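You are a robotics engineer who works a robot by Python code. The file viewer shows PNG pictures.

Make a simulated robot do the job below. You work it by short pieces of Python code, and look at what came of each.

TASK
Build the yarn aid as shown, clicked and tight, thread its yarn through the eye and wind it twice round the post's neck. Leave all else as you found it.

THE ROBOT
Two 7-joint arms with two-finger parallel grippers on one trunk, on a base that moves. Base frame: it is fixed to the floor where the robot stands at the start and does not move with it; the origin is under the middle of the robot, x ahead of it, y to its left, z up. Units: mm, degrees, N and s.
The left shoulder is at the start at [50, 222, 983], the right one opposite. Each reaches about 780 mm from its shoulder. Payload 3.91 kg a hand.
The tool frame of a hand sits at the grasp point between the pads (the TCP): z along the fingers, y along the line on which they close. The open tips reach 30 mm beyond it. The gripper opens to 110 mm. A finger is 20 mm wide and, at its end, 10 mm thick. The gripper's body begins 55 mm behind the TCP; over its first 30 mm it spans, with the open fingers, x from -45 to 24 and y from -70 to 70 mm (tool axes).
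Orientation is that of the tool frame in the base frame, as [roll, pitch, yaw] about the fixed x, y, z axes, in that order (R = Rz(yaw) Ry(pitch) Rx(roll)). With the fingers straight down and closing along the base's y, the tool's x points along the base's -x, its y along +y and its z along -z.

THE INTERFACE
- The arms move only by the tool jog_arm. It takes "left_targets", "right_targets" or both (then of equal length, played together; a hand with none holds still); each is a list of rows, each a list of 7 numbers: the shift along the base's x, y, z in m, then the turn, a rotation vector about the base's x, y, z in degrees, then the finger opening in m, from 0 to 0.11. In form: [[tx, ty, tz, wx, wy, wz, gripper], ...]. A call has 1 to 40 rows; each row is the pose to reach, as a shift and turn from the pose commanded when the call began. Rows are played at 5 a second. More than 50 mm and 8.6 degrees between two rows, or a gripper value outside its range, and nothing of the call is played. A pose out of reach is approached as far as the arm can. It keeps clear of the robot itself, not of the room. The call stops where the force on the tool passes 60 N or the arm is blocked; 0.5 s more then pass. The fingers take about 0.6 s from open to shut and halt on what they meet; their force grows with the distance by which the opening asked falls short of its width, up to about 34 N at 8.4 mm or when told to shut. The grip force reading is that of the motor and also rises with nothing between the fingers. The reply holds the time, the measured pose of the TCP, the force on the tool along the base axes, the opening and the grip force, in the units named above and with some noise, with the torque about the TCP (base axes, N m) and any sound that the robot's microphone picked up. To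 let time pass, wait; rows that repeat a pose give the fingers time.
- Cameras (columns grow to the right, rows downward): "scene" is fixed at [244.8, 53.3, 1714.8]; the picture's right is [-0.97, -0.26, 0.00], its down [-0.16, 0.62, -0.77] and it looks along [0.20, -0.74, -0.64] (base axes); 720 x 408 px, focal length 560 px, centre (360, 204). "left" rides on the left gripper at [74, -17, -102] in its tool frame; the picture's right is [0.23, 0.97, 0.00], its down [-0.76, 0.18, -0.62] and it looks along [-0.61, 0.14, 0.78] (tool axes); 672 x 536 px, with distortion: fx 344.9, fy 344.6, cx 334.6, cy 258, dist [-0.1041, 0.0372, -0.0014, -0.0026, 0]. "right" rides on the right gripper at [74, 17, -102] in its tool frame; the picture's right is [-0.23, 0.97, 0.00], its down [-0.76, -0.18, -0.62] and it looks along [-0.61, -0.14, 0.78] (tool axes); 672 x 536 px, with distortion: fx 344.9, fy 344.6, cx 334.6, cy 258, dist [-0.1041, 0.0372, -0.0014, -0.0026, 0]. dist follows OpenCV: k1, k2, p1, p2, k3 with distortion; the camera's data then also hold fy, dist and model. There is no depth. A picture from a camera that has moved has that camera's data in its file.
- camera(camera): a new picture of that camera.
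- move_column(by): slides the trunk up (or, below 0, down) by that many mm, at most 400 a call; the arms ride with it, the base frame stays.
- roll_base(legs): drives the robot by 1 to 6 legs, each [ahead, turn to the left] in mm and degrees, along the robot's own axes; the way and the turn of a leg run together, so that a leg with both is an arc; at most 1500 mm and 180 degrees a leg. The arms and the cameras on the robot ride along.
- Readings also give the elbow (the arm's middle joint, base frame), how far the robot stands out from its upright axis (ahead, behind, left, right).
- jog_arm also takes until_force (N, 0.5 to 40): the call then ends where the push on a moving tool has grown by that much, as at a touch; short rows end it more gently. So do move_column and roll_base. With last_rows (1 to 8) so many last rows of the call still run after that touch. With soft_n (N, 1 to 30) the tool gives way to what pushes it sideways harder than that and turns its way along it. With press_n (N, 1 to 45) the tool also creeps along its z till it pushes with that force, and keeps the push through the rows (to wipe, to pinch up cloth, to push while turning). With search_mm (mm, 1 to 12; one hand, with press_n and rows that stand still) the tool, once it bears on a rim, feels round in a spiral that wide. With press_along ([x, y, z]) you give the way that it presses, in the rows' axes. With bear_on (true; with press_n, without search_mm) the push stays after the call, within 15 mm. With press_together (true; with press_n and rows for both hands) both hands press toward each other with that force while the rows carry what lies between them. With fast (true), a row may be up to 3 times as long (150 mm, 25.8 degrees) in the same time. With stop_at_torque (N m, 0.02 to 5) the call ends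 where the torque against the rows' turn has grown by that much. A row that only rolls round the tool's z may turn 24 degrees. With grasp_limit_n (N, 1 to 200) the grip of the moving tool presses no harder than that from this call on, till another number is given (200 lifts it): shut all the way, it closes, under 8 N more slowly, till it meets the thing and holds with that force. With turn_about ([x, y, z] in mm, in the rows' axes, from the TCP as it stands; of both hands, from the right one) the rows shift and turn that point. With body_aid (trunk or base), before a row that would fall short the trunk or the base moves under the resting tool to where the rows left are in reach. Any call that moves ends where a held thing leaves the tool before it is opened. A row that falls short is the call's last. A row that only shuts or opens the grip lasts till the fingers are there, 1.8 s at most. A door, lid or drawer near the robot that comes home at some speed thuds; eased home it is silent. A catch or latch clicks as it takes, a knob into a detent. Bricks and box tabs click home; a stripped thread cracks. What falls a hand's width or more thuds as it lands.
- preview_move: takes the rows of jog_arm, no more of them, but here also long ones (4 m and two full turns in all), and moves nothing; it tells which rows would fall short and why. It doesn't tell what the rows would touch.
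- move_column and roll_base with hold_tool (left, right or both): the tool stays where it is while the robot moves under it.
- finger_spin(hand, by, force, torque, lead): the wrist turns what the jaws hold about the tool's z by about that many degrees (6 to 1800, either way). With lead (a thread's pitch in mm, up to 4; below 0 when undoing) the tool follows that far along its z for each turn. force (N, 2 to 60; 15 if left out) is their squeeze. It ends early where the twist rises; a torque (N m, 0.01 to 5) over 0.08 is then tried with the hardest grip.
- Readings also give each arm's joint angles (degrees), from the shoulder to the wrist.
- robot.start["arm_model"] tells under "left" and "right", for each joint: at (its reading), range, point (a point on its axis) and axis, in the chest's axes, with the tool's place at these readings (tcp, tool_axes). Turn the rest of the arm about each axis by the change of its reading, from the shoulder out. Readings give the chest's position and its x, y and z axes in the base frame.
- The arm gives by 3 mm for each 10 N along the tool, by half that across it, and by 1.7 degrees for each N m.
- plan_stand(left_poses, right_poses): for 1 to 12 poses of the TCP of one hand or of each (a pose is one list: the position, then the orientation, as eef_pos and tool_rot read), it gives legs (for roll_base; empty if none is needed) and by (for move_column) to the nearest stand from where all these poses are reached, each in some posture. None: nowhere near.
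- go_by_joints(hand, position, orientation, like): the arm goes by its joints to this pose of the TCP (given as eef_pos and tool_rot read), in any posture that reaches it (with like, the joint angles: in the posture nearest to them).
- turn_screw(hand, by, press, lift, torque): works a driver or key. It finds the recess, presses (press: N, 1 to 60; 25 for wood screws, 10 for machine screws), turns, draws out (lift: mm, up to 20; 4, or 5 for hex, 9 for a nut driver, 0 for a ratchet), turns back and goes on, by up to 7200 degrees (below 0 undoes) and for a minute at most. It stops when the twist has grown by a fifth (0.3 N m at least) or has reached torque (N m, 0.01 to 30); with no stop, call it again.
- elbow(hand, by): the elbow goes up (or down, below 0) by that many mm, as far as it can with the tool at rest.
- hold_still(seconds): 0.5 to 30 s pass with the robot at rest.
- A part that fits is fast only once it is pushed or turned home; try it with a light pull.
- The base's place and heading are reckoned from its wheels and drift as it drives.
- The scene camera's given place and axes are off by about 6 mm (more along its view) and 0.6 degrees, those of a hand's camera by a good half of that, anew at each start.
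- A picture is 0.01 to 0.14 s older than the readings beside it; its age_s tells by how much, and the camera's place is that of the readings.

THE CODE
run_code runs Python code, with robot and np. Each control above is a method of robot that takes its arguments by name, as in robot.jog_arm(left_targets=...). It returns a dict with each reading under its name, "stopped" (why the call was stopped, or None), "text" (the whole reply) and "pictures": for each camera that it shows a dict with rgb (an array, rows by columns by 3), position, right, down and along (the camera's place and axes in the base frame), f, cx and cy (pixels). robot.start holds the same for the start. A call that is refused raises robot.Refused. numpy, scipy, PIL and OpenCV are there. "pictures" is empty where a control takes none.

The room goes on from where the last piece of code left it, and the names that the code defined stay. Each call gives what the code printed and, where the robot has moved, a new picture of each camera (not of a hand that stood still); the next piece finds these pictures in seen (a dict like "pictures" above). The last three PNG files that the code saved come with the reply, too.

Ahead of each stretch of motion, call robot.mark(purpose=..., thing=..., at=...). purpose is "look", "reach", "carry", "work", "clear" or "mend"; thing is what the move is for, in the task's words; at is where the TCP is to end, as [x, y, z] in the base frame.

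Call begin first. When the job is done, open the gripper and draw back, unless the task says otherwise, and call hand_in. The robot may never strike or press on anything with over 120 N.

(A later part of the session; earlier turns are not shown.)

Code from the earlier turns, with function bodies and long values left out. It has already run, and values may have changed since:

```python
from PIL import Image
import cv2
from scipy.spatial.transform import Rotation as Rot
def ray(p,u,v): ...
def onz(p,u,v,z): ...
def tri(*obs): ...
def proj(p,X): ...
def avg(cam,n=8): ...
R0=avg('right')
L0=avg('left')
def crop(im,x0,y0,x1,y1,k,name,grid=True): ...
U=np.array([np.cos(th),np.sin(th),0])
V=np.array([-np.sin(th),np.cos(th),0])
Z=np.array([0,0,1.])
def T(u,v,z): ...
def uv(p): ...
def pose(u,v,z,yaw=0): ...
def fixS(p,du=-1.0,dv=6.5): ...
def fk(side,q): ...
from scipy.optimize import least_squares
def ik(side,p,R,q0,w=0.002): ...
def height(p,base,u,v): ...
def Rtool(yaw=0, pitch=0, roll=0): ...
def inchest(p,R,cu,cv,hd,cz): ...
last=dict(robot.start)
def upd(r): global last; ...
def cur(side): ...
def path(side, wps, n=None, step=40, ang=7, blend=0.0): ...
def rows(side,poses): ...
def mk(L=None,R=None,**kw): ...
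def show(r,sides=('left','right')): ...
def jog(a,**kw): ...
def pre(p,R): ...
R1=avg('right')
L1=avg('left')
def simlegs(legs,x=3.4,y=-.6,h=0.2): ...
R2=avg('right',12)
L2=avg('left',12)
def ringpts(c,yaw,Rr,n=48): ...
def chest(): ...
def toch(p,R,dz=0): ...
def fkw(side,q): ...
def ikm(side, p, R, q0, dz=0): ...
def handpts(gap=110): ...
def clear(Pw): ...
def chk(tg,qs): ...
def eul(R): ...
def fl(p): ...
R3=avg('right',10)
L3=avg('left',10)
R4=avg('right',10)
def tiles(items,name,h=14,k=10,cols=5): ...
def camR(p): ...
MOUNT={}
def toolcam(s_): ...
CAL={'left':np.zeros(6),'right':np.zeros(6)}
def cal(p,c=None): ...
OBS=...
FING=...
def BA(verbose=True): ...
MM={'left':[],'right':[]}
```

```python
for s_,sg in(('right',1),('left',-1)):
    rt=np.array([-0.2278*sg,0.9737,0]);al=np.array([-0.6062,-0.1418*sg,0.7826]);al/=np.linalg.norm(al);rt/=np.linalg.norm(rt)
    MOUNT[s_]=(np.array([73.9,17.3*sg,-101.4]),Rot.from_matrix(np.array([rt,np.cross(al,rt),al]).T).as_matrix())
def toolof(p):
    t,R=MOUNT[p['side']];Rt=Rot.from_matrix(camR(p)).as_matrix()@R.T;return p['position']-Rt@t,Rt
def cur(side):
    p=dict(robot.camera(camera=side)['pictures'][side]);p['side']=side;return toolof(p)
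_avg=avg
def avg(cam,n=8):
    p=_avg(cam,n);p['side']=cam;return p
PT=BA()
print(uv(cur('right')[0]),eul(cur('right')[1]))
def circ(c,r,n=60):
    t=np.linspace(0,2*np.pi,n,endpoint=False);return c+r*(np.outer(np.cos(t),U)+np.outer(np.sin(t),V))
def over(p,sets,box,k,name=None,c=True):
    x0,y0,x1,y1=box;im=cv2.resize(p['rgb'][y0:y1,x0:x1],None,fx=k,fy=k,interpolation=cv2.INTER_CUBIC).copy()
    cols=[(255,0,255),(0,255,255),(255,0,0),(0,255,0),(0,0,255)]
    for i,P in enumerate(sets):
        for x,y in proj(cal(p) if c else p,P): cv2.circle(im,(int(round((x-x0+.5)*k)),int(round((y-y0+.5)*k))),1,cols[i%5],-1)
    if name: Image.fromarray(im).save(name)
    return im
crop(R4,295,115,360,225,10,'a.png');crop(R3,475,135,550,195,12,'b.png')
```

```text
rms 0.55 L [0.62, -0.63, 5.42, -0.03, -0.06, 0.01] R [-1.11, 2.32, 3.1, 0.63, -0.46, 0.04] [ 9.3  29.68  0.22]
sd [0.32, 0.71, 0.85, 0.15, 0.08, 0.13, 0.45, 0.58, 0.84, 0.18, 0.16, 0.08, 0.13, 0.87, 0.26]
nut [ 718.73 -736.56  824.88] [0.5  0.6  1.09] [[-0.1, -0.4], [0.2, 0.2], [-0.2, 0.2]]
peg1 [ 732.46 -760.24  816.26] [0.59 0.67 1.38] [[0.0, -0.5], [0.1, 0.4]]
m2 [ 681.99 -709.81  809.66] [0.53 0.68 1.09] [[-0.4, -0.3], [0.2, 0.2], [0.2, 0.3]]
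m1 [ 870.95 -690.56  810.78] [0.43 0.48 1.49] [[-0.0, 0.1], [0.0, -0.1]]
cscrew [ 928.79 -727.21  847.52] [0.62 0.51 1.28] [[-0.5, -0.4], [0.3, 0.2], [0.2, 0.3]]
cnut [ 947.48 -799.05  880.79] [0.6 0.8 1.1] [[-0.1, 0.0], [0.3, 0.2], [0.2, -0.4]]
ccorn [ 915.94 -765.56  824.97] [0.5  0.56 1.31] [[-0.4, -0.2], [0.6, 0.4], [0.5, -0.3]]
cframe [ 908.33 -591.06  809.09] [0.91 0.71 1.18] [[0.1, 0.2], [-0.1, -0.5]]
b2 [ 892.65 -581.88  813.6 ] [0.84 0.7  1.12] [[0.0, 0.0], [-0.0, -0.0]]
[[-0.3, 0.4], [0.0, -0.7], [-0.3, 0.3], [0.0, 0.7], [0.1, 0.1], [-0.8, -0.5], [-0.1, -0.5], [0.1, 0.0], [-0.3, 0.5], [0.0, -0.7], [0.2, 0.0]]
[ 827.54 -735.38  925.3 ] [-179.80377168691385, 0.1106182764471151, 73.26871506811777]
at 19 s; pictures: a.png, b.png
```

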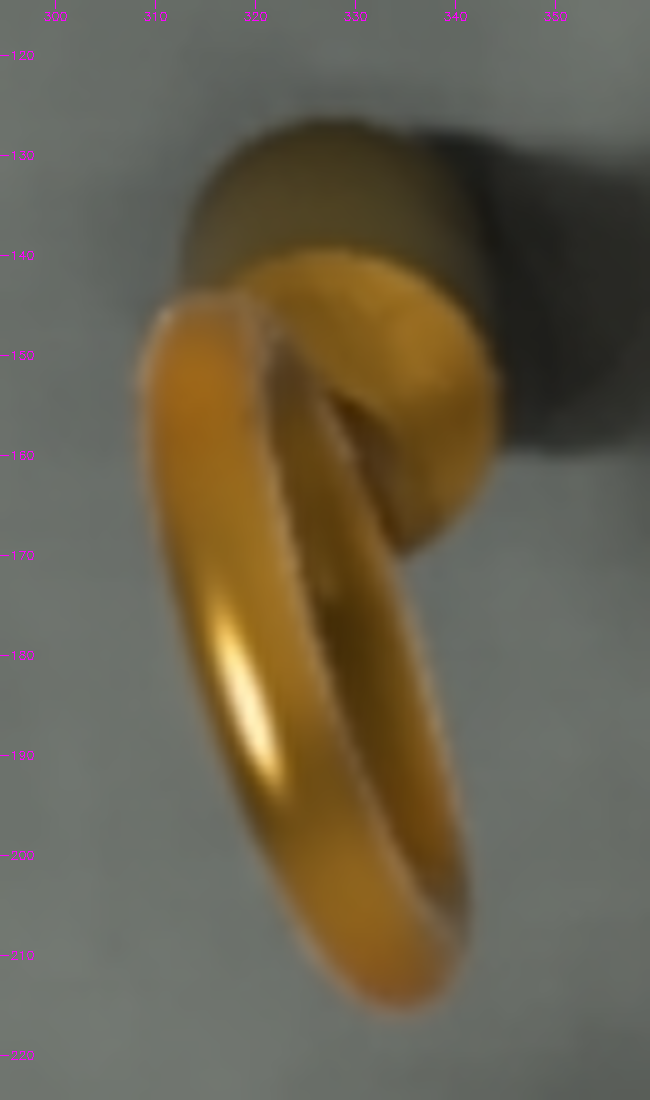

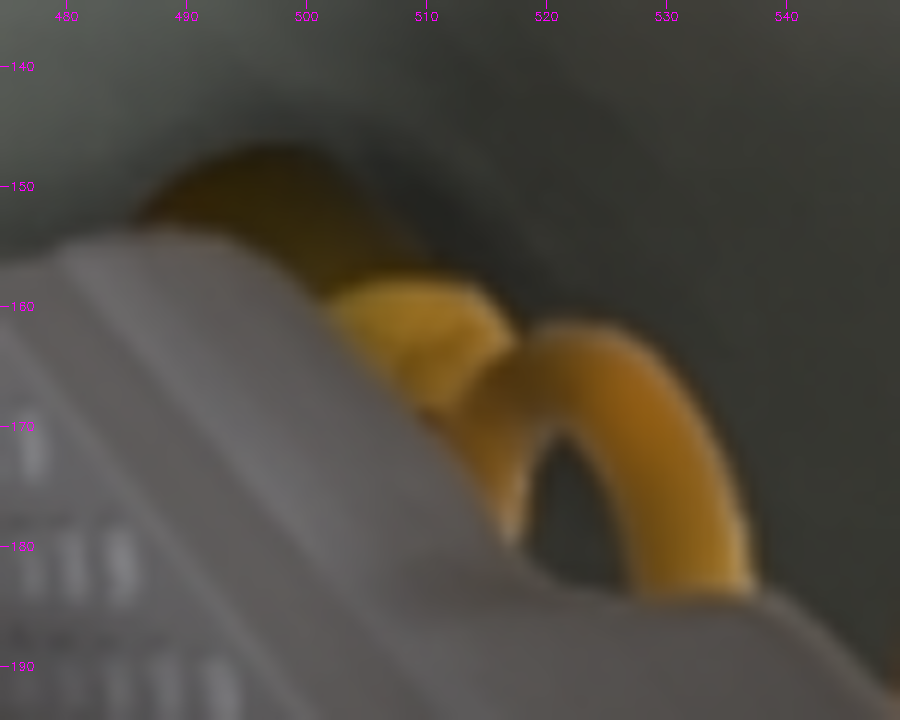

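```python
def raydist(p,u,v,P,c=True):
    o,d=ray(cal(p) if c else p,u,v);W=P-o;return np.linalg.norm(W-np.outer(W@d,d),axis=1).min()
def circres(p,pts,c,r):
    pc=cal(p);return [np.linalg.norm((onz(pc,u,v,c[2])-c)[:2])-r for u,v in pts]
def f(x):
    u,v,r,z0,z1,zc,Rr_,rt,yw=x;e=[]
    e+=circres(R4,[(327,126.3),(320,128.3),(315,133.5),(312.5,141),(334,127.7)],T(u,v,z0),r)
    e+=circres(R4,[(328,139.3),(320,142),(335,141),(341,146),(344.3,155),(342,164),(335,170)],T(u,v,z1),r)
    e+=circres(R3,[(497,146.7),(490,148.8),(486,152.5),(502,147.7)],T(u,v,z0),r)
    e+=circres(R3,[(509,157.6),(503,159.3),(514,158.7),(517.5,163)],T(u,v,z1),r)
    P=ringpts(T(u,v,zc),yw,Rr_,400)
    e+=[raydist(R4,a,b,P)-rt for a,b in [(315,143.8),(308.5,152),(310,168),(316,189),(325,208),(334,215.6),(341,206),(339.5,190),(334,170)]]
    e+=[raydist(R3,a,b,P)-rt for a,b in [(521.5,170),(517.5,179),(526,180),(522,161.3),(531,166.5),(536.5,180)]]
    return e+[(z0-810)*.3]
r_=least_squares(f,[827,-733,10,810,835,860,16,2.5,0]);print(r_.x,np.std(r_.fun))
EYE=r_.x
# post flange & foot
def f(x):
    u,v,r,z0,rf,zf=x;e=[]
    e+=circres(R4,[(365,228),(355,231),(348,239),(376,231)],T(u,v,z0),r)
    e+=circres(R4,[(338,282),(345,266),(369,260),(393,266),(400,280),(392,295),(348,299)],T(u,v,zf),rf)
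    e+=circres(R3,[(477,272),(482,258),(497,251),(484,284)],T(u,v,zf),rf)
    e+=circres(R3,[(470.5,240),(476,231),(485,227.5)],T(u,v,z0),r)
    return e+[(z0-810)*.3]
r_=least_squares(f,[835,-820,12,810,20,850]);print(r_.x,np.std(r_.fun));POST=r_.x
print('board dir from mat', uv(PT['m1']-PT['m2']))
```

```text
[ 820.61 -735.4     9.29  811.    835.84  870.82   14.12    2.92    7.81] 0.9633190379145911
[ 827.87 -820.71   13.88  808.9    20.84  853.49] 0.6474275071639737
board dir from mat [188.96  19.25   1.12]
at 19 s; pictures: none, as the robot has not moved
```

```python
def eyesets(x):
    u,v,r,z0,z1,zc,Rr_,rt,yw=x
    return [circ(T(u,v,z0),r),circ(T(u,v,z1),r),ringpts(T(u,v,zc),yw,Rr_,60)]
a=over(R4,eyesets(EYE),(295,115,360,225),8);b=over(R3,eyesets(EYE),(475,115,550,225),8)
Image.fromarray(np.hstack([a,b])).save('a.png')
for p,pts,z in [(R4,[(328,139.3),(320,142),(335,141),(341,146),(344.3,155),(342,164),(335,170)],836),(R4,[(327,126.3),(320,128.3),(315,133.5),(312.5,141),(334,127.7)],811),(R3,[(509,157.6),(503,159.3),(514,158.7),(517.5,163)],836),(R3,[(497,146.7),(490,148.8),(486,152.5),(502,147.7)],811)]:
    print([uv(onz(cal(p),*q_,z))[:2].round(1).tolist() for q_ in pts])
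print(uv(cal(R4)['position']),uv(cal(R3)['position']))
```

```text
[[823.0, -726.3], [818.3, -726.8], [826.6, -728.1], [829.2, -731.7], [829.9, -737.3], [827.4, -742.3], [822.6, -745.0]]
[[821.8, -726.4], [817.3, -726.6], [813.4, -729.0], [810.6, -733.3], [825.8, -728.2]]
[[819.5, -726.1], [815.1, -727.3], [823.7, -727.1], [827.3, -730.6]]
[[819.8, -726.7], [814.2, -728.4], [811.4, -731.4], [824.2, -727.7]]
[ 843.16 -664.66 1025.54] [ 694.61 -623.07 1082.93]
at 19 s; pictures: a.png
```

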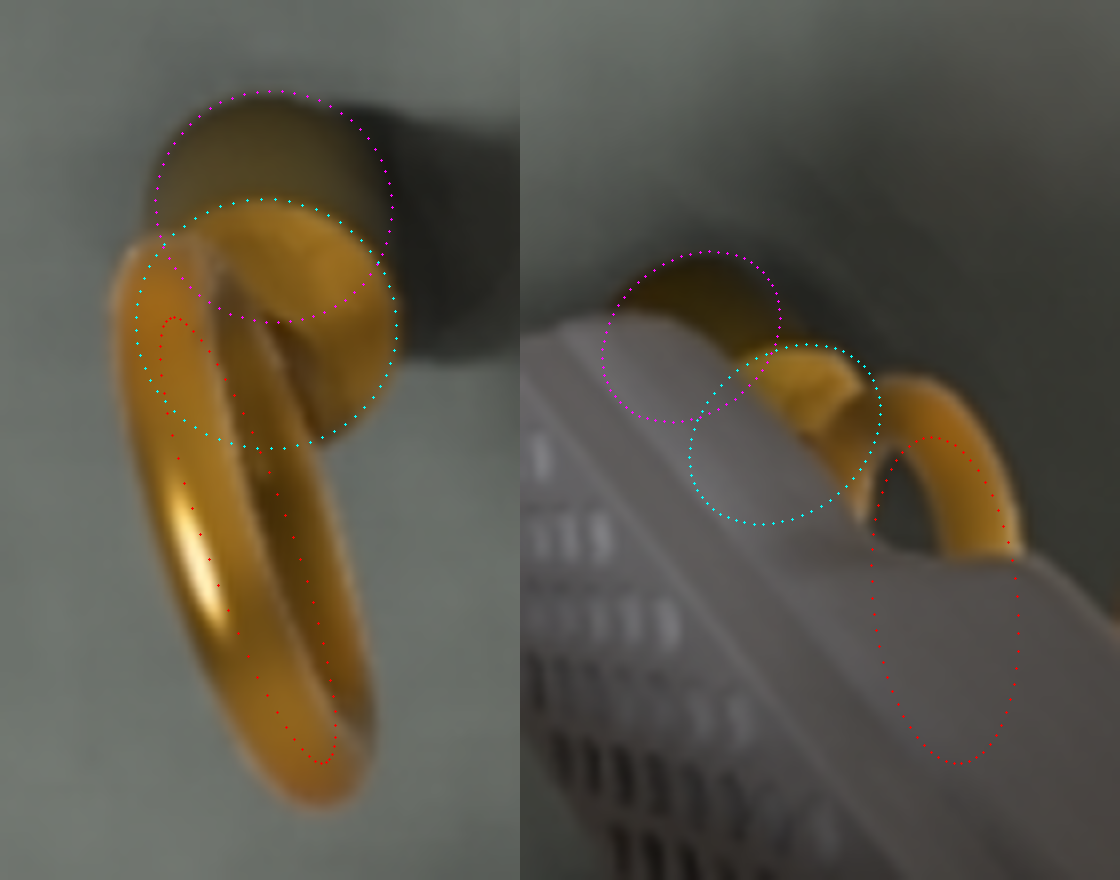

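```python
def f(x):
    u,v,r,z0,z1,zc,Rr_,rt,yw=x;e=[]
    e+=circres(R4,[(327,126.3),(320,128.3),(315,133.5),(312.5,141),(334,127.7)],T(u,v,z0),r)
    e+=circres(R4,[(328,139.3),(320,142),(335,141),(341,146),(344.3,155),(342,164),(335,170)],T(u,v,z1),r)
    e+=circres(R3,[(497,146.7),(490,148.8),(486,152.5),(502,147.7)],T(u,v,z0),r)
    e+=circres(R3,[(509,157.6),(503,159.3),(514,158.7),(517.5,163)],T(u,v,z1),r)
    P=ringpts(T(u,v,zc),yw,Rr_,400)
    e+=[raydist(R4,a,b,P)-rt for a,b in [(315,143.8),(308.5,152),(310,168),(316,189),(325,208),(334,215.6),(341,206),(339.5,190),(334,170)]]
    e+=[raydist(R3,a,b,P)-rt for a,b in [(521.5,170),(517.5,179),(526,180),(522,161.3),(531,166.5),(536.5,180)]]
    return e+[(z0-810)*.3]
best=None
for zc in(858,862,866):
  for R_ in(16,18):
    r_=least_squares(f,[820,-735,9.5,810,835,zc,R_,2.8,6])
    if best is None or r_.cost<best.cost: best=r_
EYE=best.x;print(EYE,np.std(best.fun))
a=over(R4,eyesets(EYE),(295,115,360,225),8);b=over(R3,eyesets(EYE),(475,115,550,225),8)
Image.fromarray(np.hstack([a,b])).save('a.png')
```

```text
[ 820.01 -736.62    9.82  810.31  834.06  865.02   15.32    2.99    6.09] 0.21765998230976438
at 19 s; pictures: a.png
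```

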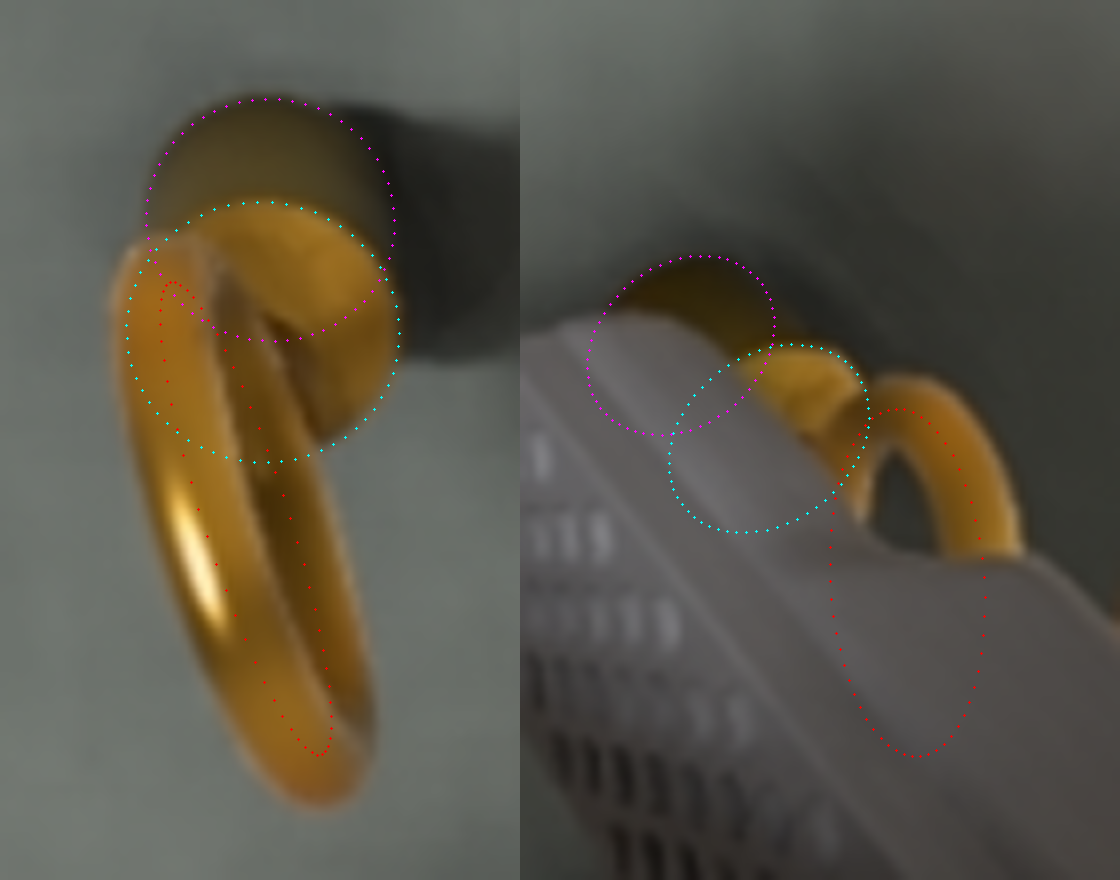

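```python
pg=T(EYE[0],EYE[1],846);Rg=Rtool(-90+EYE[8])
robot.mark(purpose='reach',thing='eye',at=fl(pg))
a=mk(R=[(pg+35*Z,Rg,46),(pg,Rg,40)],step=22,blend=.6)
rr=a['right_targets'];rr.append(rr[-1][:6]+[0.04]);rr.append(rr[-1][:6]+[0.0])
r=jog(a)
R5=avg('right',6);print(uv(toolof(R5)[0]))
crop(R5,240,130,440,340,4,'a.png')
L4=avg('left',6)
print(uv(onz(cal(L4),286.5,255.5,814)),uv(onz(cal(L4),220.5,181,814)))
```

```text
t 21.1 stopped: None
right uvz [ 821.49 -736.71  847.1 ] rot [179.6, -0.1, 79.0] F [1.14 0.03 0.4 ] tq [-0.01, -0.01, -0.04] gap 19.1 gf 34.1 q [108.1, 53.2, -105.7, 91.8, -79.5, 88.5, -52.5] elb [ 596.3  -919.81 1037.5 ]
  > right joints allow a turn about the tool's z of: [230.0, -120.0]
[ 821.17 -737.39  846.19]
[ 861.12 -464.77  814.  ] [ 719.49 -465.7   814.  ]
at 21 s; pictures: scene, right, a.png
```

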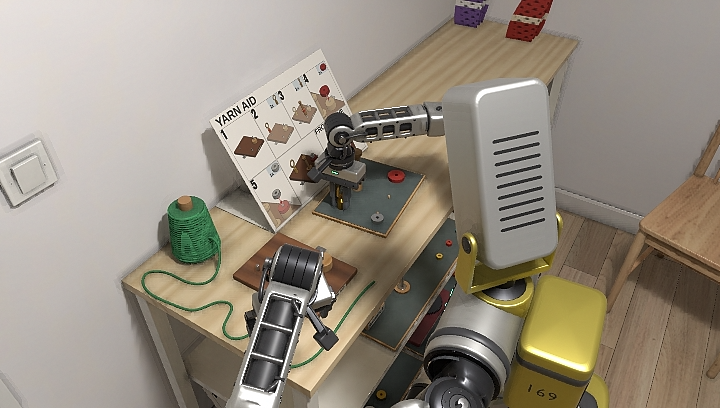

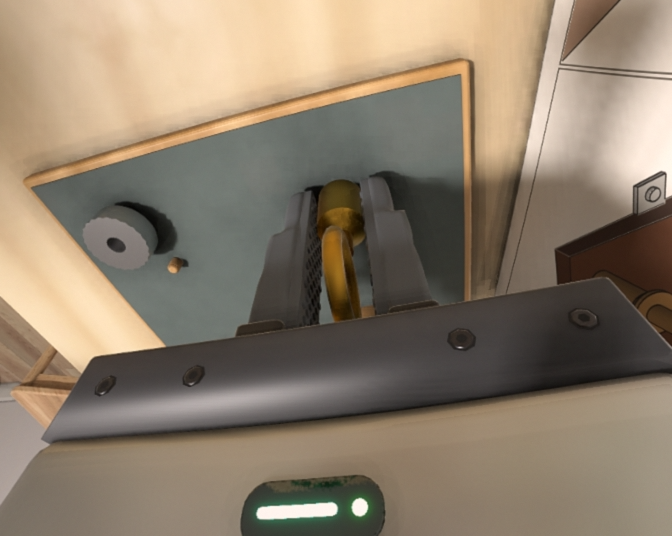

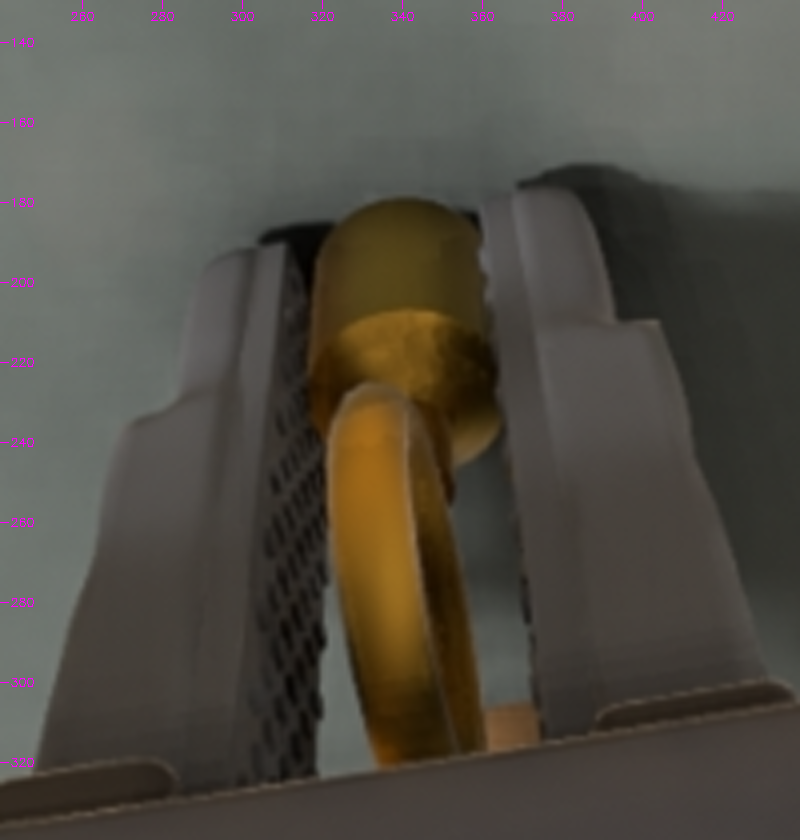

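```python
ph=T(861,-465,893)
robot.mark(purpose='carry',thing='eye',at=fl(ph))
p0,_=cur('right')
a=mk(R=[(p0+45*Z,None,0),(T(835,-640,905),None,0),(ph,Rtool(-90),0)],step=32,blend=.8)
print(robot.preview_move(**a)['text'])
r=jog(a)
R6=avg('right',8);L5=avg('left',8);print(uv(toolof(R6)[0]),eul(toolof(R6)[1]))
crop(R6,280,120,400,260,7,'a.png');crop(L5,240,220,340,320,8,'b.png')
```

```text
every row is in reach
t 23.8 stopped: None
right uvz [ 860.02 -465.39  890.7 ] rot [179.6, -0.2, 73.6] F [ 0.36 -0.83 -0.7 ] tq [-0.01, 0.02, 0.01] gap 19.1 gf 34.2 q [106.2, 4.4, -100.7, 53.2, -71.8, 92.0, -36.5] elb [ 672.74 -683.74 1062.2 ]
  > right joints allow a turn about the tool's z of: [220.0, -130.0]
[ 860.12 -465.86  890.58] [179.58835123155507, -0.07706950849957214, 73.58993333124741]
at 24 s; pictures: scene, right, a.png, b.png
```

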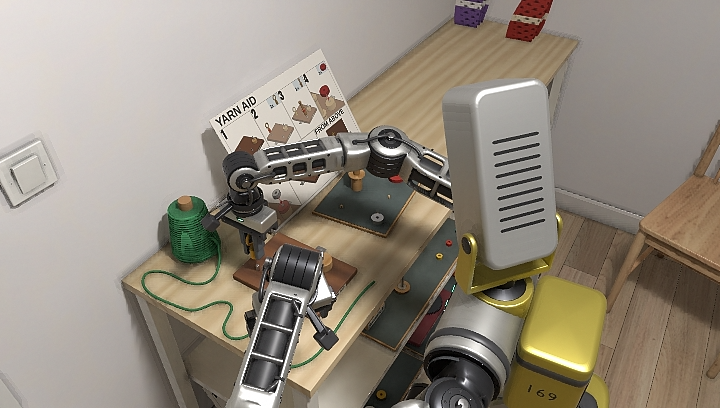

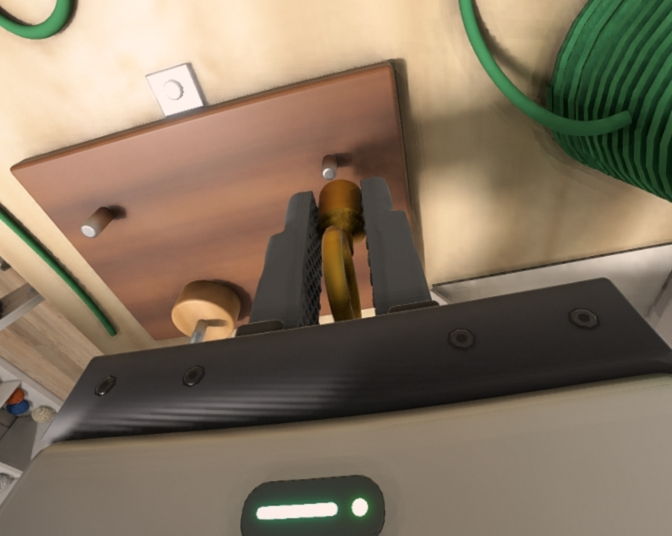

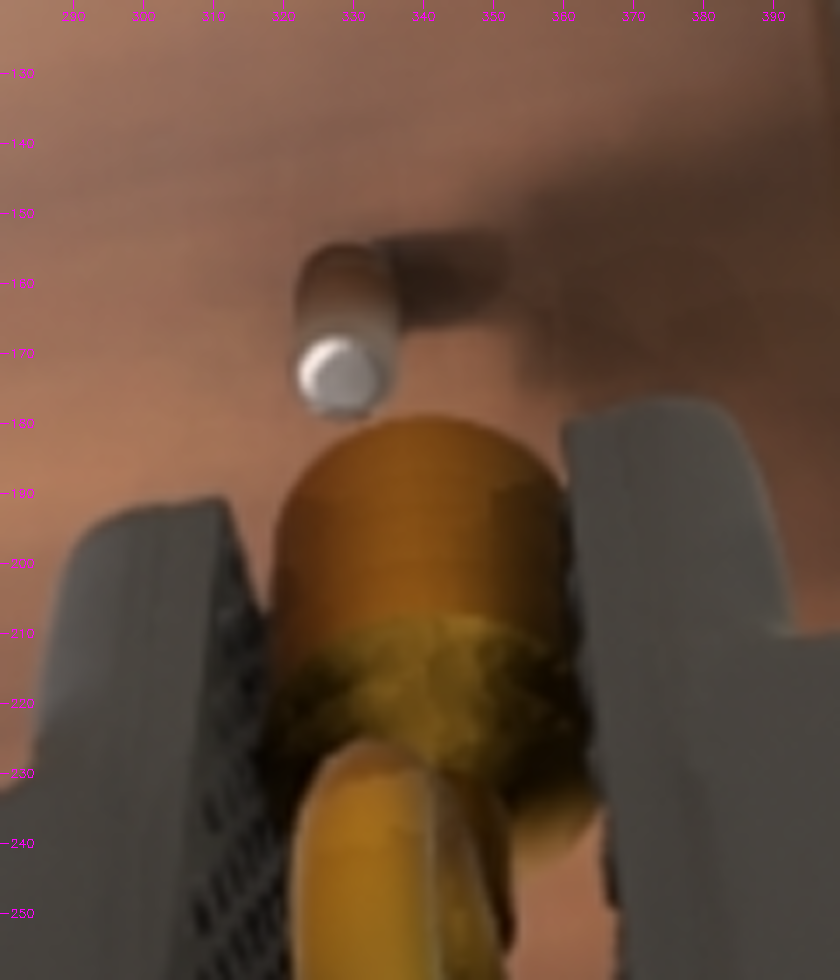

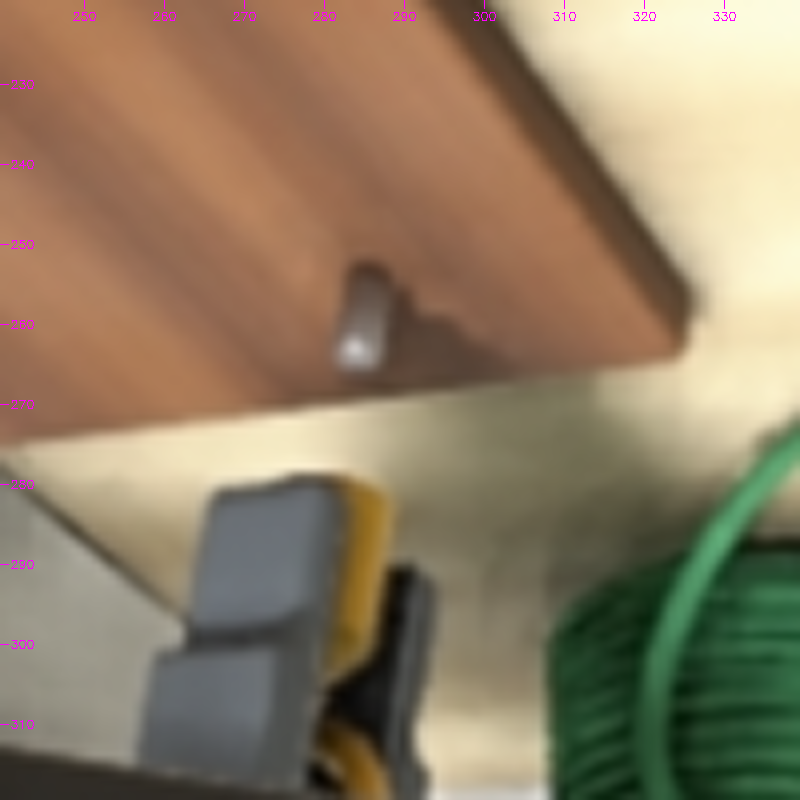

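```python
tiles([(R6,328.2,173.3),(L5,283.9,263.9),(R6,88.5,231),(L5,215.5,193.5),(R6,173,90),
(L5,299.8,205.5),(R6,146,76),(L5,304,194.5),(R6,189,63),(L5,312.5,209),
(R6,390,65),(L5,324.5,264),(R6,11,171),(L5,231,138.5),(R6,114,333),
(L5,74,134.5),(R5,115.5,245),(R5,173,267),(R5,31,187),(R5,461,74),(R5,654,194),(R5,556,249),(R6,628,118),(L5,327,324),(R6,200,322)],'a.png')
```

```text
at 24 s; pictures: a.png
```

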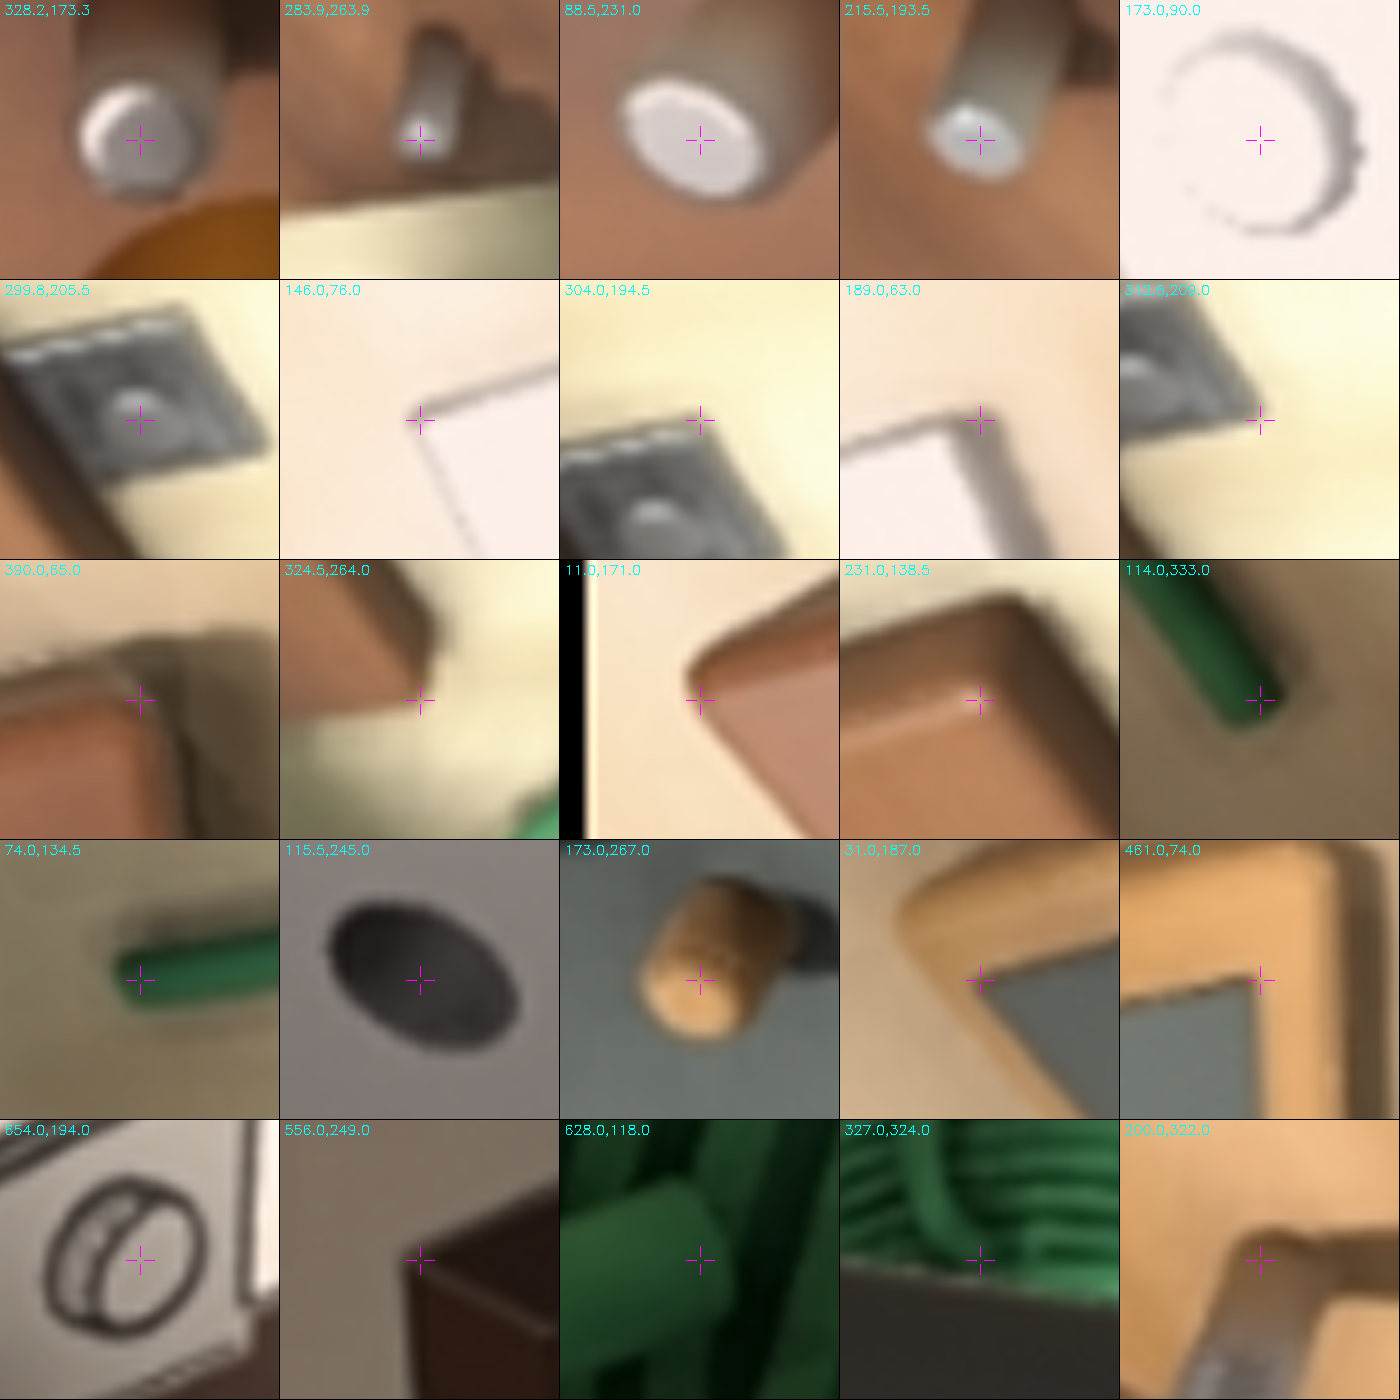

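```python
OBS['eyepin']=[(R6,327.8,173.5),(L5,284.0,264.2)]
OBS['postpin']=[(R6,87.6,231.2),(L5,215.2,193.9)]
OBS['br1']=[(R6,145.6,76),(L5,303.5,195)]
OBS['br2']=[(R6,185.8,63.8),(L5,312.5,209)]
OBS['b4']=[(R6,11,171),(L5,231,138.5)]
OBS['yend']=[(R6,113.7,334.3),(L5,72,134.8)]
OBS['nut'].append((R5,115.7,244.6));OBS['peg1'].append((R5,172,268.5));OBS['m2'].append((R5,30.7,187.3));OBS['m1'].append((R5,460.7,73.3));OBS['cscrew'].append((R5,652.5,193.8));OBS['ccorn'].append((R5,554.2,248.5))
FING+= [('right',1,-1,19.1,311.5,190.7),('right',1,1,19.1,359.8,180.2)]
PT=BA()
tc=toolcam('right')
def fitcirc(p,pts,z,r,c0):
    pc=cal(p);P=np.array([onz(pc,u,v,z)[:2] for u,v in pts])
    s=least_squares(lambda c:np.linalg.norm(P-c,axis=1)-r,c0);return s.x,s.fun
print('bottom',fitcirc(tc,[(340,178.9),(330,181.3),(323,187),(319,195),(350,181),(357,186.5)],36,9.9,[0,0]))
print('top',fitcirc(tc,[(341,207.3),(330,209.5),(351,209),(364,232),(358,240.5),(353,243)],12.2,9.9,[0,0]))
```

```text
rms 0.81 L [0.6, -1.11, 3.88, -0.34, -0.09, 0.0] R [-1.57, 0.5, 0.63, -0.22, -0.28, 0.03] [ 9.44 29.49  0.75]
sd [0.3, 0.6, 0.64, 0.12, 0.07, 0.11, 0.22, 0.43, 0.49, 0.08, 0.07, 0.06, 0.12, 0.74, 0.17]
nut [ 719.11 -737.68  826.4 ] [0.43 0.35 0.74] [[-0.2, -0.6], [1.4, 0.8], [0.1, 0.1], [-0.8, -0.3]]
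peg1 [ 732.88 -761.31  817.87] [0.53 0.43 0.89] [[-0.2, -1.1], [1.1, 0.6], [-0.6, 0.1]]
m2 [ 682.21 -711.02  811.11] [0.45 0.34 0.72] [[-0.4, -0.4], [1.0, 0.8], [0.2, 0.3], [-0.5, -0.4]]
m1 [ 870.83 -690.89  813.86] [0.35 0.42 1.25] [[0.3, -0.0], [0.3, 0.7], [-0.3, -0.5]]
cscrew [ 928.44 -726.92  850.31] [0.42 0.39 0.69] [[-1.0, -0.8], [0.2, 1.5], [0.6, -0.1], [0.5, -0.5]]
cnut [ 948.34 -798.67  883.35] [0.5  0.58 0.74] [[-0.8, -0.9], [0.8, 0.8], [0.5, -0.4]]
ccorn [ 915.87 -765.5   828.02] [0.37 0.45 0.72] [[-0.9, -0.8], [0.6, 1.2], [0.7, -0.4], [0.4, -0.2]]
cframe [ 908.65 -591.34  811.98] [0.88 0.63 0.92] [[0.0, 0.2], [-0.1, -0.3]]
b2 [ 892.92 -582.19  816.3 ] [0.82 0.62 0.88] [[-0.0, -0.0], [0.0, 0.0]]
eyepin [ 855.31 -463.02  833.02] [0.36 0.51 1.13] [[0.0, -0.1], [-0.1, 0.0]]
postpin [ 715.77 -463.09  836.32] [0.53 0.4  0.73] [[0.0, -0.0], [-0.0, 0.0]]
br1 [ 774.22 -402.14  802.69] [0.47 0.36 0.88] [[-0.0, 0.0], [0.0, -0.0]]
br2 [ 797.34 -402.15  803.45] [0.44 0.35 0.95] [[0.0, -0.2], [-0.4, 0.0]]
b4 [ 677.91 -425.44  815.63] [0.52 0.4  0.7 ] [[0.0, -0.5], [-0.8, 0.3]]
yend [ 630.67 -579.68  803.68] [0.62 0.7  0.87] [[0.0, 0.4], [0.3, -0.3]]
[[-0.1, 0.2], [-0.3, -0.0], [0.0, -0.1], [-0.6, 1.2], [-0.3, 0.3], [-0.3, -0.2], [-0.5, -0.6], [0.1, -0.0], [0.0, 0.4], [0.1, -0.6], [0.3, 0.0], [-0.5, -0.3], [-0.8, -0.0]]
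bottom (array([-1.1 ,  0.04]), array([ 0.12,  0.08, -0.09, -0.12,  0.04, -0.22]))
top (array([-0.78, -0.81]), array([-0.2 , -0.58,  0.16,  0.32, -0.14, -0.73]))
at 24 s; pictures: none, as the robot has not moved
```

```python
Re=Rtool(-90);off=np.array([-1.0,0,35.5])
pt=PT['eyepin']+3*Z-Re@off
robot.mark(purpose='carry',thing='eye',at=fl(pt))
r=jog(mk(R=[(pt+4*Z,Re,0),(pt,Re,0)],step=8))
R7=avg('right',4);p,R=toolof(R7);print(uv(p+R@off-PT['eyepin']),eul(R))
L6=avg('left',6);crop(L6,250,230,320,300,10,'b.png')
```

```text
t 24.7 stopped: None
right uvz [ 854.53 -460.36  872.4 ] rot [-179.8, 0.3, 73.1] F [ 0.08  0.44 -0.3 ] tq [-0.01, -0.04, -0.03] gap 19.1 gf 33.8 q [104.6, 4.3, -101.3, 54.7, -72.2, 90.7, -34.6] elb [ 678.03 -685.69 1054.8 ]
  > right joints allow a turn about the tool's z of: [210.0, -130.0]
[-0.67  1.49  4.4 ] [-179.8008070400196, 0.273614800339194, 73.12879101340505]
at 25 s; pictures: scene, right, b.png
```

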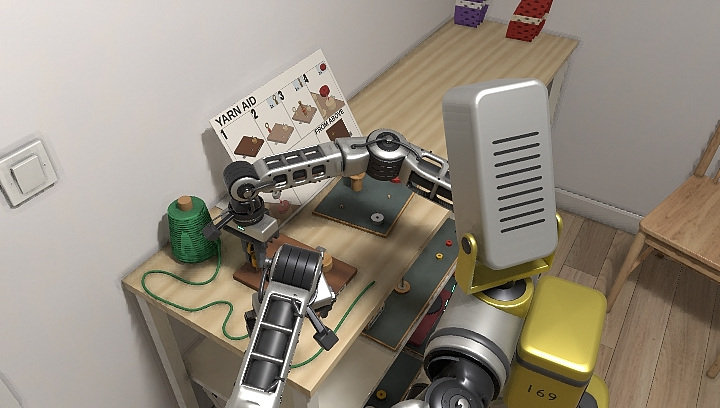

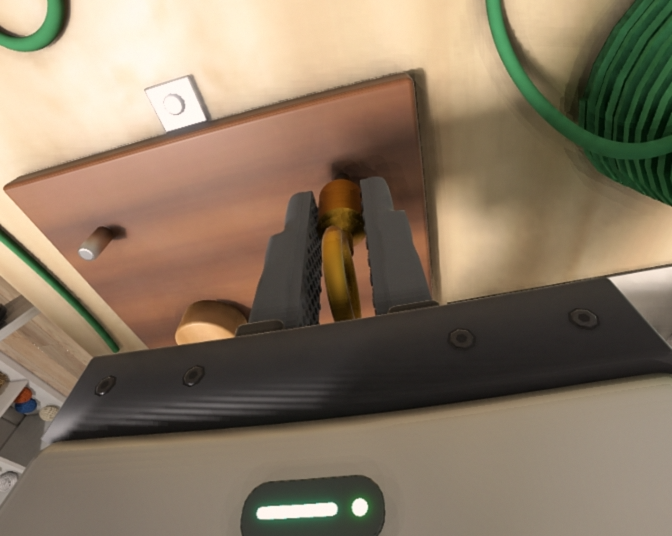

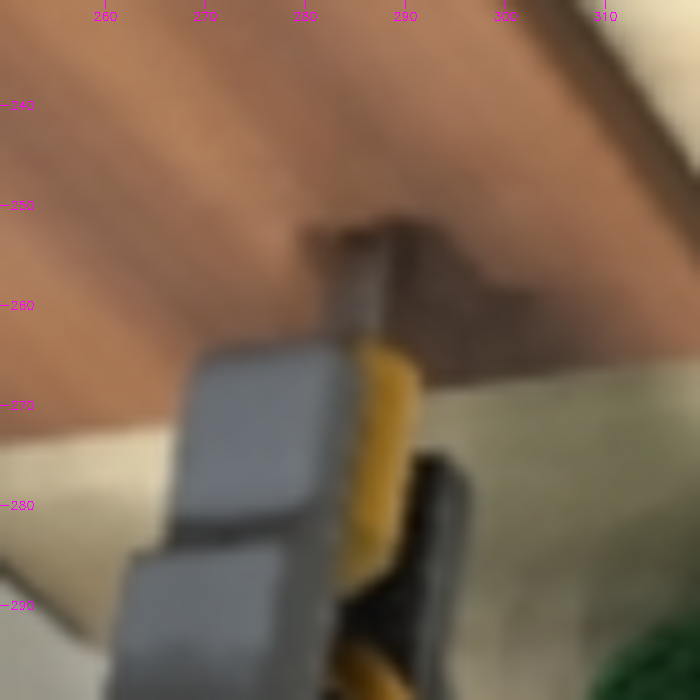

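```python
print(proj(cal(R7),PT['postpin']),proj(cal(R7),PT['br1']));tiles([(R7,*proj(cal(R7),PT[n])[0]) for n in('postpin','br1','br2')],'a.png',cols=3)
def rel(d,g,rot=(0,0,0)): return [*(T(*d)/1000),*T(*rot),g/1000]
robot.mark(purpose='work',thing='eye',at=fl(PT['eyepin']-16.5*Z-Re@off))
rr=[rel((0.5,-1.3,-z),0) for z in (2,4,7,10,14,18,21,23)]
r=jog({'right_targets':rr},until_force=7)
p,R=cur('right');print(uv(p+R@off-PT['eyepin']),eul(R))
```

```text
[[ 87.55 255.69]] [[146.45  92.44]]
t 26.8 stopped: None
right uvz [ 855.59 -461.09  853.4 ] rot [-179.9, 0.0, 72.9] F [-1.97  0.66  3.3 ] tq [0.04, -0.03, 0.03] gap 19.1 gf 34.1 q [102.8, 5.0, -101.9, 56.1, -73.3, 88.4, -34.0] elb [ 679.09 -687.15 1046.2 ]
  > right joints allow a turn about the tool's z of: [210.0, -130.0]
  > heard: snap
[  0.03   0.22 -15.99] [-179.7769886664573, 0.1255687601039817, 73.08888480266549]
at 27 s; pictures: scene, right, a.png
```

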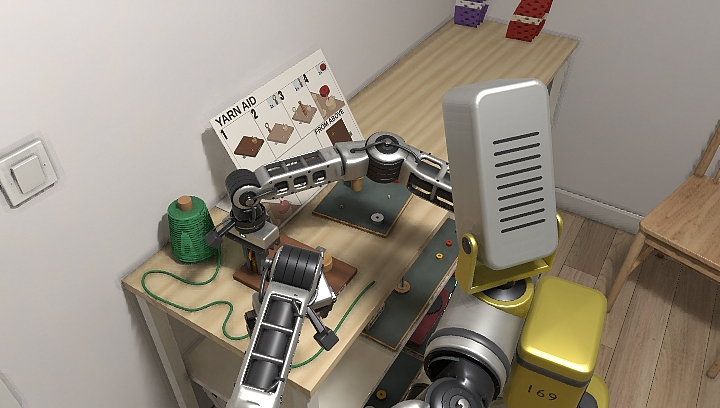

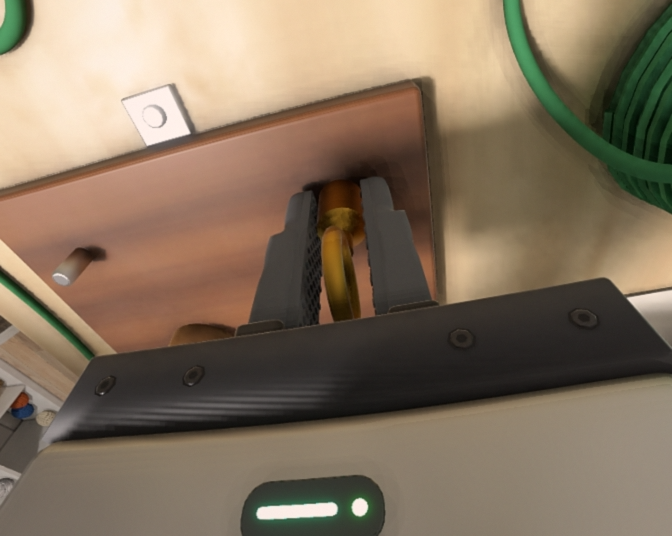

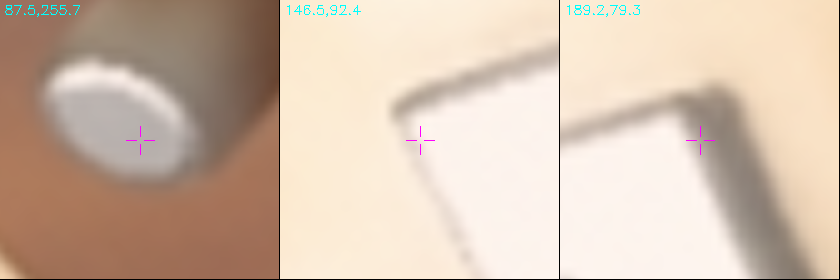

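```python
robot.mark(purpose='work',thing='eye',at=fl(cur('right')[0]))
r=jog({'right_targets':[rel((0.5,0,-1.5),0),rel((0.5,0,-3),0),rel((0.5,0,-3),0),rel((0.5,0,-3),0)]})
print(uv(cur('right')[0]))
fz=r['right_wrist_force'][2]
up=(fz+4)*0.3
r=jog({'right_targets':[rel((0,0,up/2),0),rel((0,0,up),0),rel((0,0,up),0),rel((0,0,up),0)]})
print(up,uv(cur('right')[0]))
```

```text
t 27.6 stopped: None
right uvz [ 855.59 -461.09  853.4 ] rot [-179.9, 0.0, 72.9] F [-2.34  2.22  9.5 ] tq [-0.04, 0.06, -0.01] gap 19.1 gf 33.9 q [102.7, 5.0, -101.9, 56.0, -73.3, 88.4, -34.1] elb [ 677.66 -686.22 1044.8 ]
  > right joints allow a turn about the tool's z of: [210.0, -130.0]
[ 855.45 -461.83  852.55]
t 28.5 stopped: None
right uvz [ 855.59 -461.09  853.4 ] rot [-179.8, 0.0, 72.9] F [-2.63  3.18  1.2 ] tq [-0.02, -0.1, -0.04] gap 19.1 gf 33.9 q [102.8, 5.0, -101.9, 56.2, -73.3, 88.4, -34.1] elb [ 676.65 -691.86 1042.9 ]
  > right joints allow a turn about the tool's z of: [210.0, -130.0]
4.05 [ 855.5  -461.8   852.55]
at 29 s; pictures: scene
```

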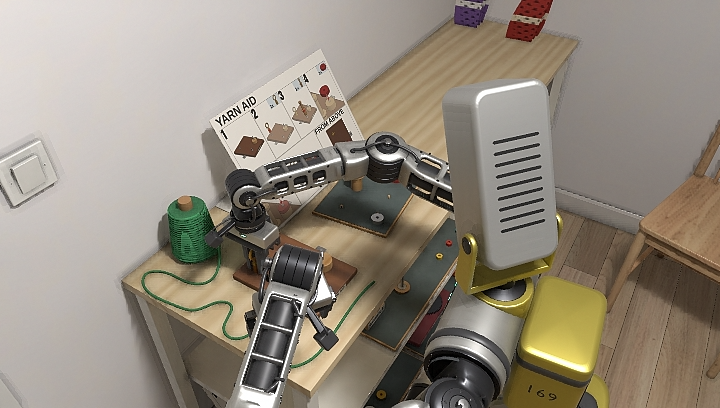

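```python
r=jog({'right_targets':[rel((0.5,-0.6,2.5),0)]*3})
print(uv(cur('right')[0]))
```

```text
t 29.2 stopped: None
right uvz [ 855.59 -461.09  853.4 ] rot [-179.7, 0.1, 73.1] F [-5.87  1.78 -3.  ] tq [0.01, -0.15, -0.02] gap 19.1 gf 34.1 q [102.7, 4.9, -101.9, 56.0, -73.3, 88.6, -34.2] elb [ 677.6  -688.43 1047.5 ]
  > right joints allow a turn about the tool's z of: [210.0, -130.0]
[ 855.51 -461.76  852.56]
at 29 s; pictures: scene
```

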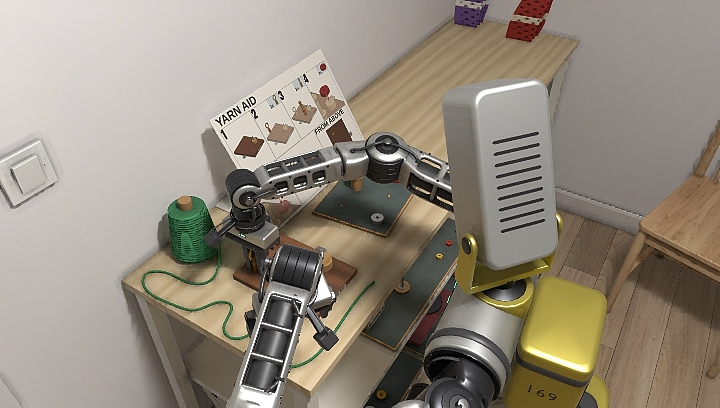

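```python
p0,_=cur('right');EYEC=T(855.4,-462.9,871.7)
robot.mark(purpose='clear',thing='eye',at=fl(p0+80*Z))
pp=T(828,-821,972)
ps=path('right',[(p0+85*Z,None,50),(T(838,-680,985),None,60),(pp,Rtool(-90),60)],step=36,blend=.8)
rr=[rel((0,0,0),44)]+rows('right',ps)
for x in rr[1:3]: x[6]=0.046
print(robot.preview_move(right_targets=rr)['text'])
r=jog({'right_targets':rr[:3]});
robot.mark(purpose='reach',thing='post',at=fl(pp))
r=jog(mk(R=[(p0+95*Z,None,50),(T(838,-680,985),None,60),(pp,Rtool(-90),60)],step=36,blend=.8))
R8=avg('right',8);L7=avg('left',8);print(uv(toolof(R8)[0]))
crop(R8,270,90,400,290,5,'a.png');crop(L7,240,220,340,320,8,'b.png')
```

```text
every row is in reach
t 31.0 stopped: None
right uvz [ 854.31 -464.82  920.3 ] rot [-179.8, 0.0, 73.1] F [-0.72  0.31  0.1 ] tq [-0.02, 0.01, 0.0] gap 46.0 gf 0.1 q [108.5, 3.9, -98.8, 51.4, -70.7, 95.9, -36.7] elb [ 671.38 -684.78 1077.9 ]
  > right joints allow a turn about the tool's z of: [220.0, -130.0]
t 33.7 stopped: None
right uvz [ 828.55 -820.96  970.9 ] rot [-179.9, -0.4, 73.2] F [-0.26  0.86  0.3 ] tq [0.0, 0.0, -0.01] gap 60.0 gf 0.0 q [119.3, 55.2, -100.6, 75.5, -76.8, 107.2, -62.9] elb [ 577.33 -928.57 1071.  ]
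  > right joints allow a turn about the tool's z of: [240.0, -110.0]
[ 829.34 -819.81  971.06]
at 34 s; pictures: scene, right, a.png, b.png
```

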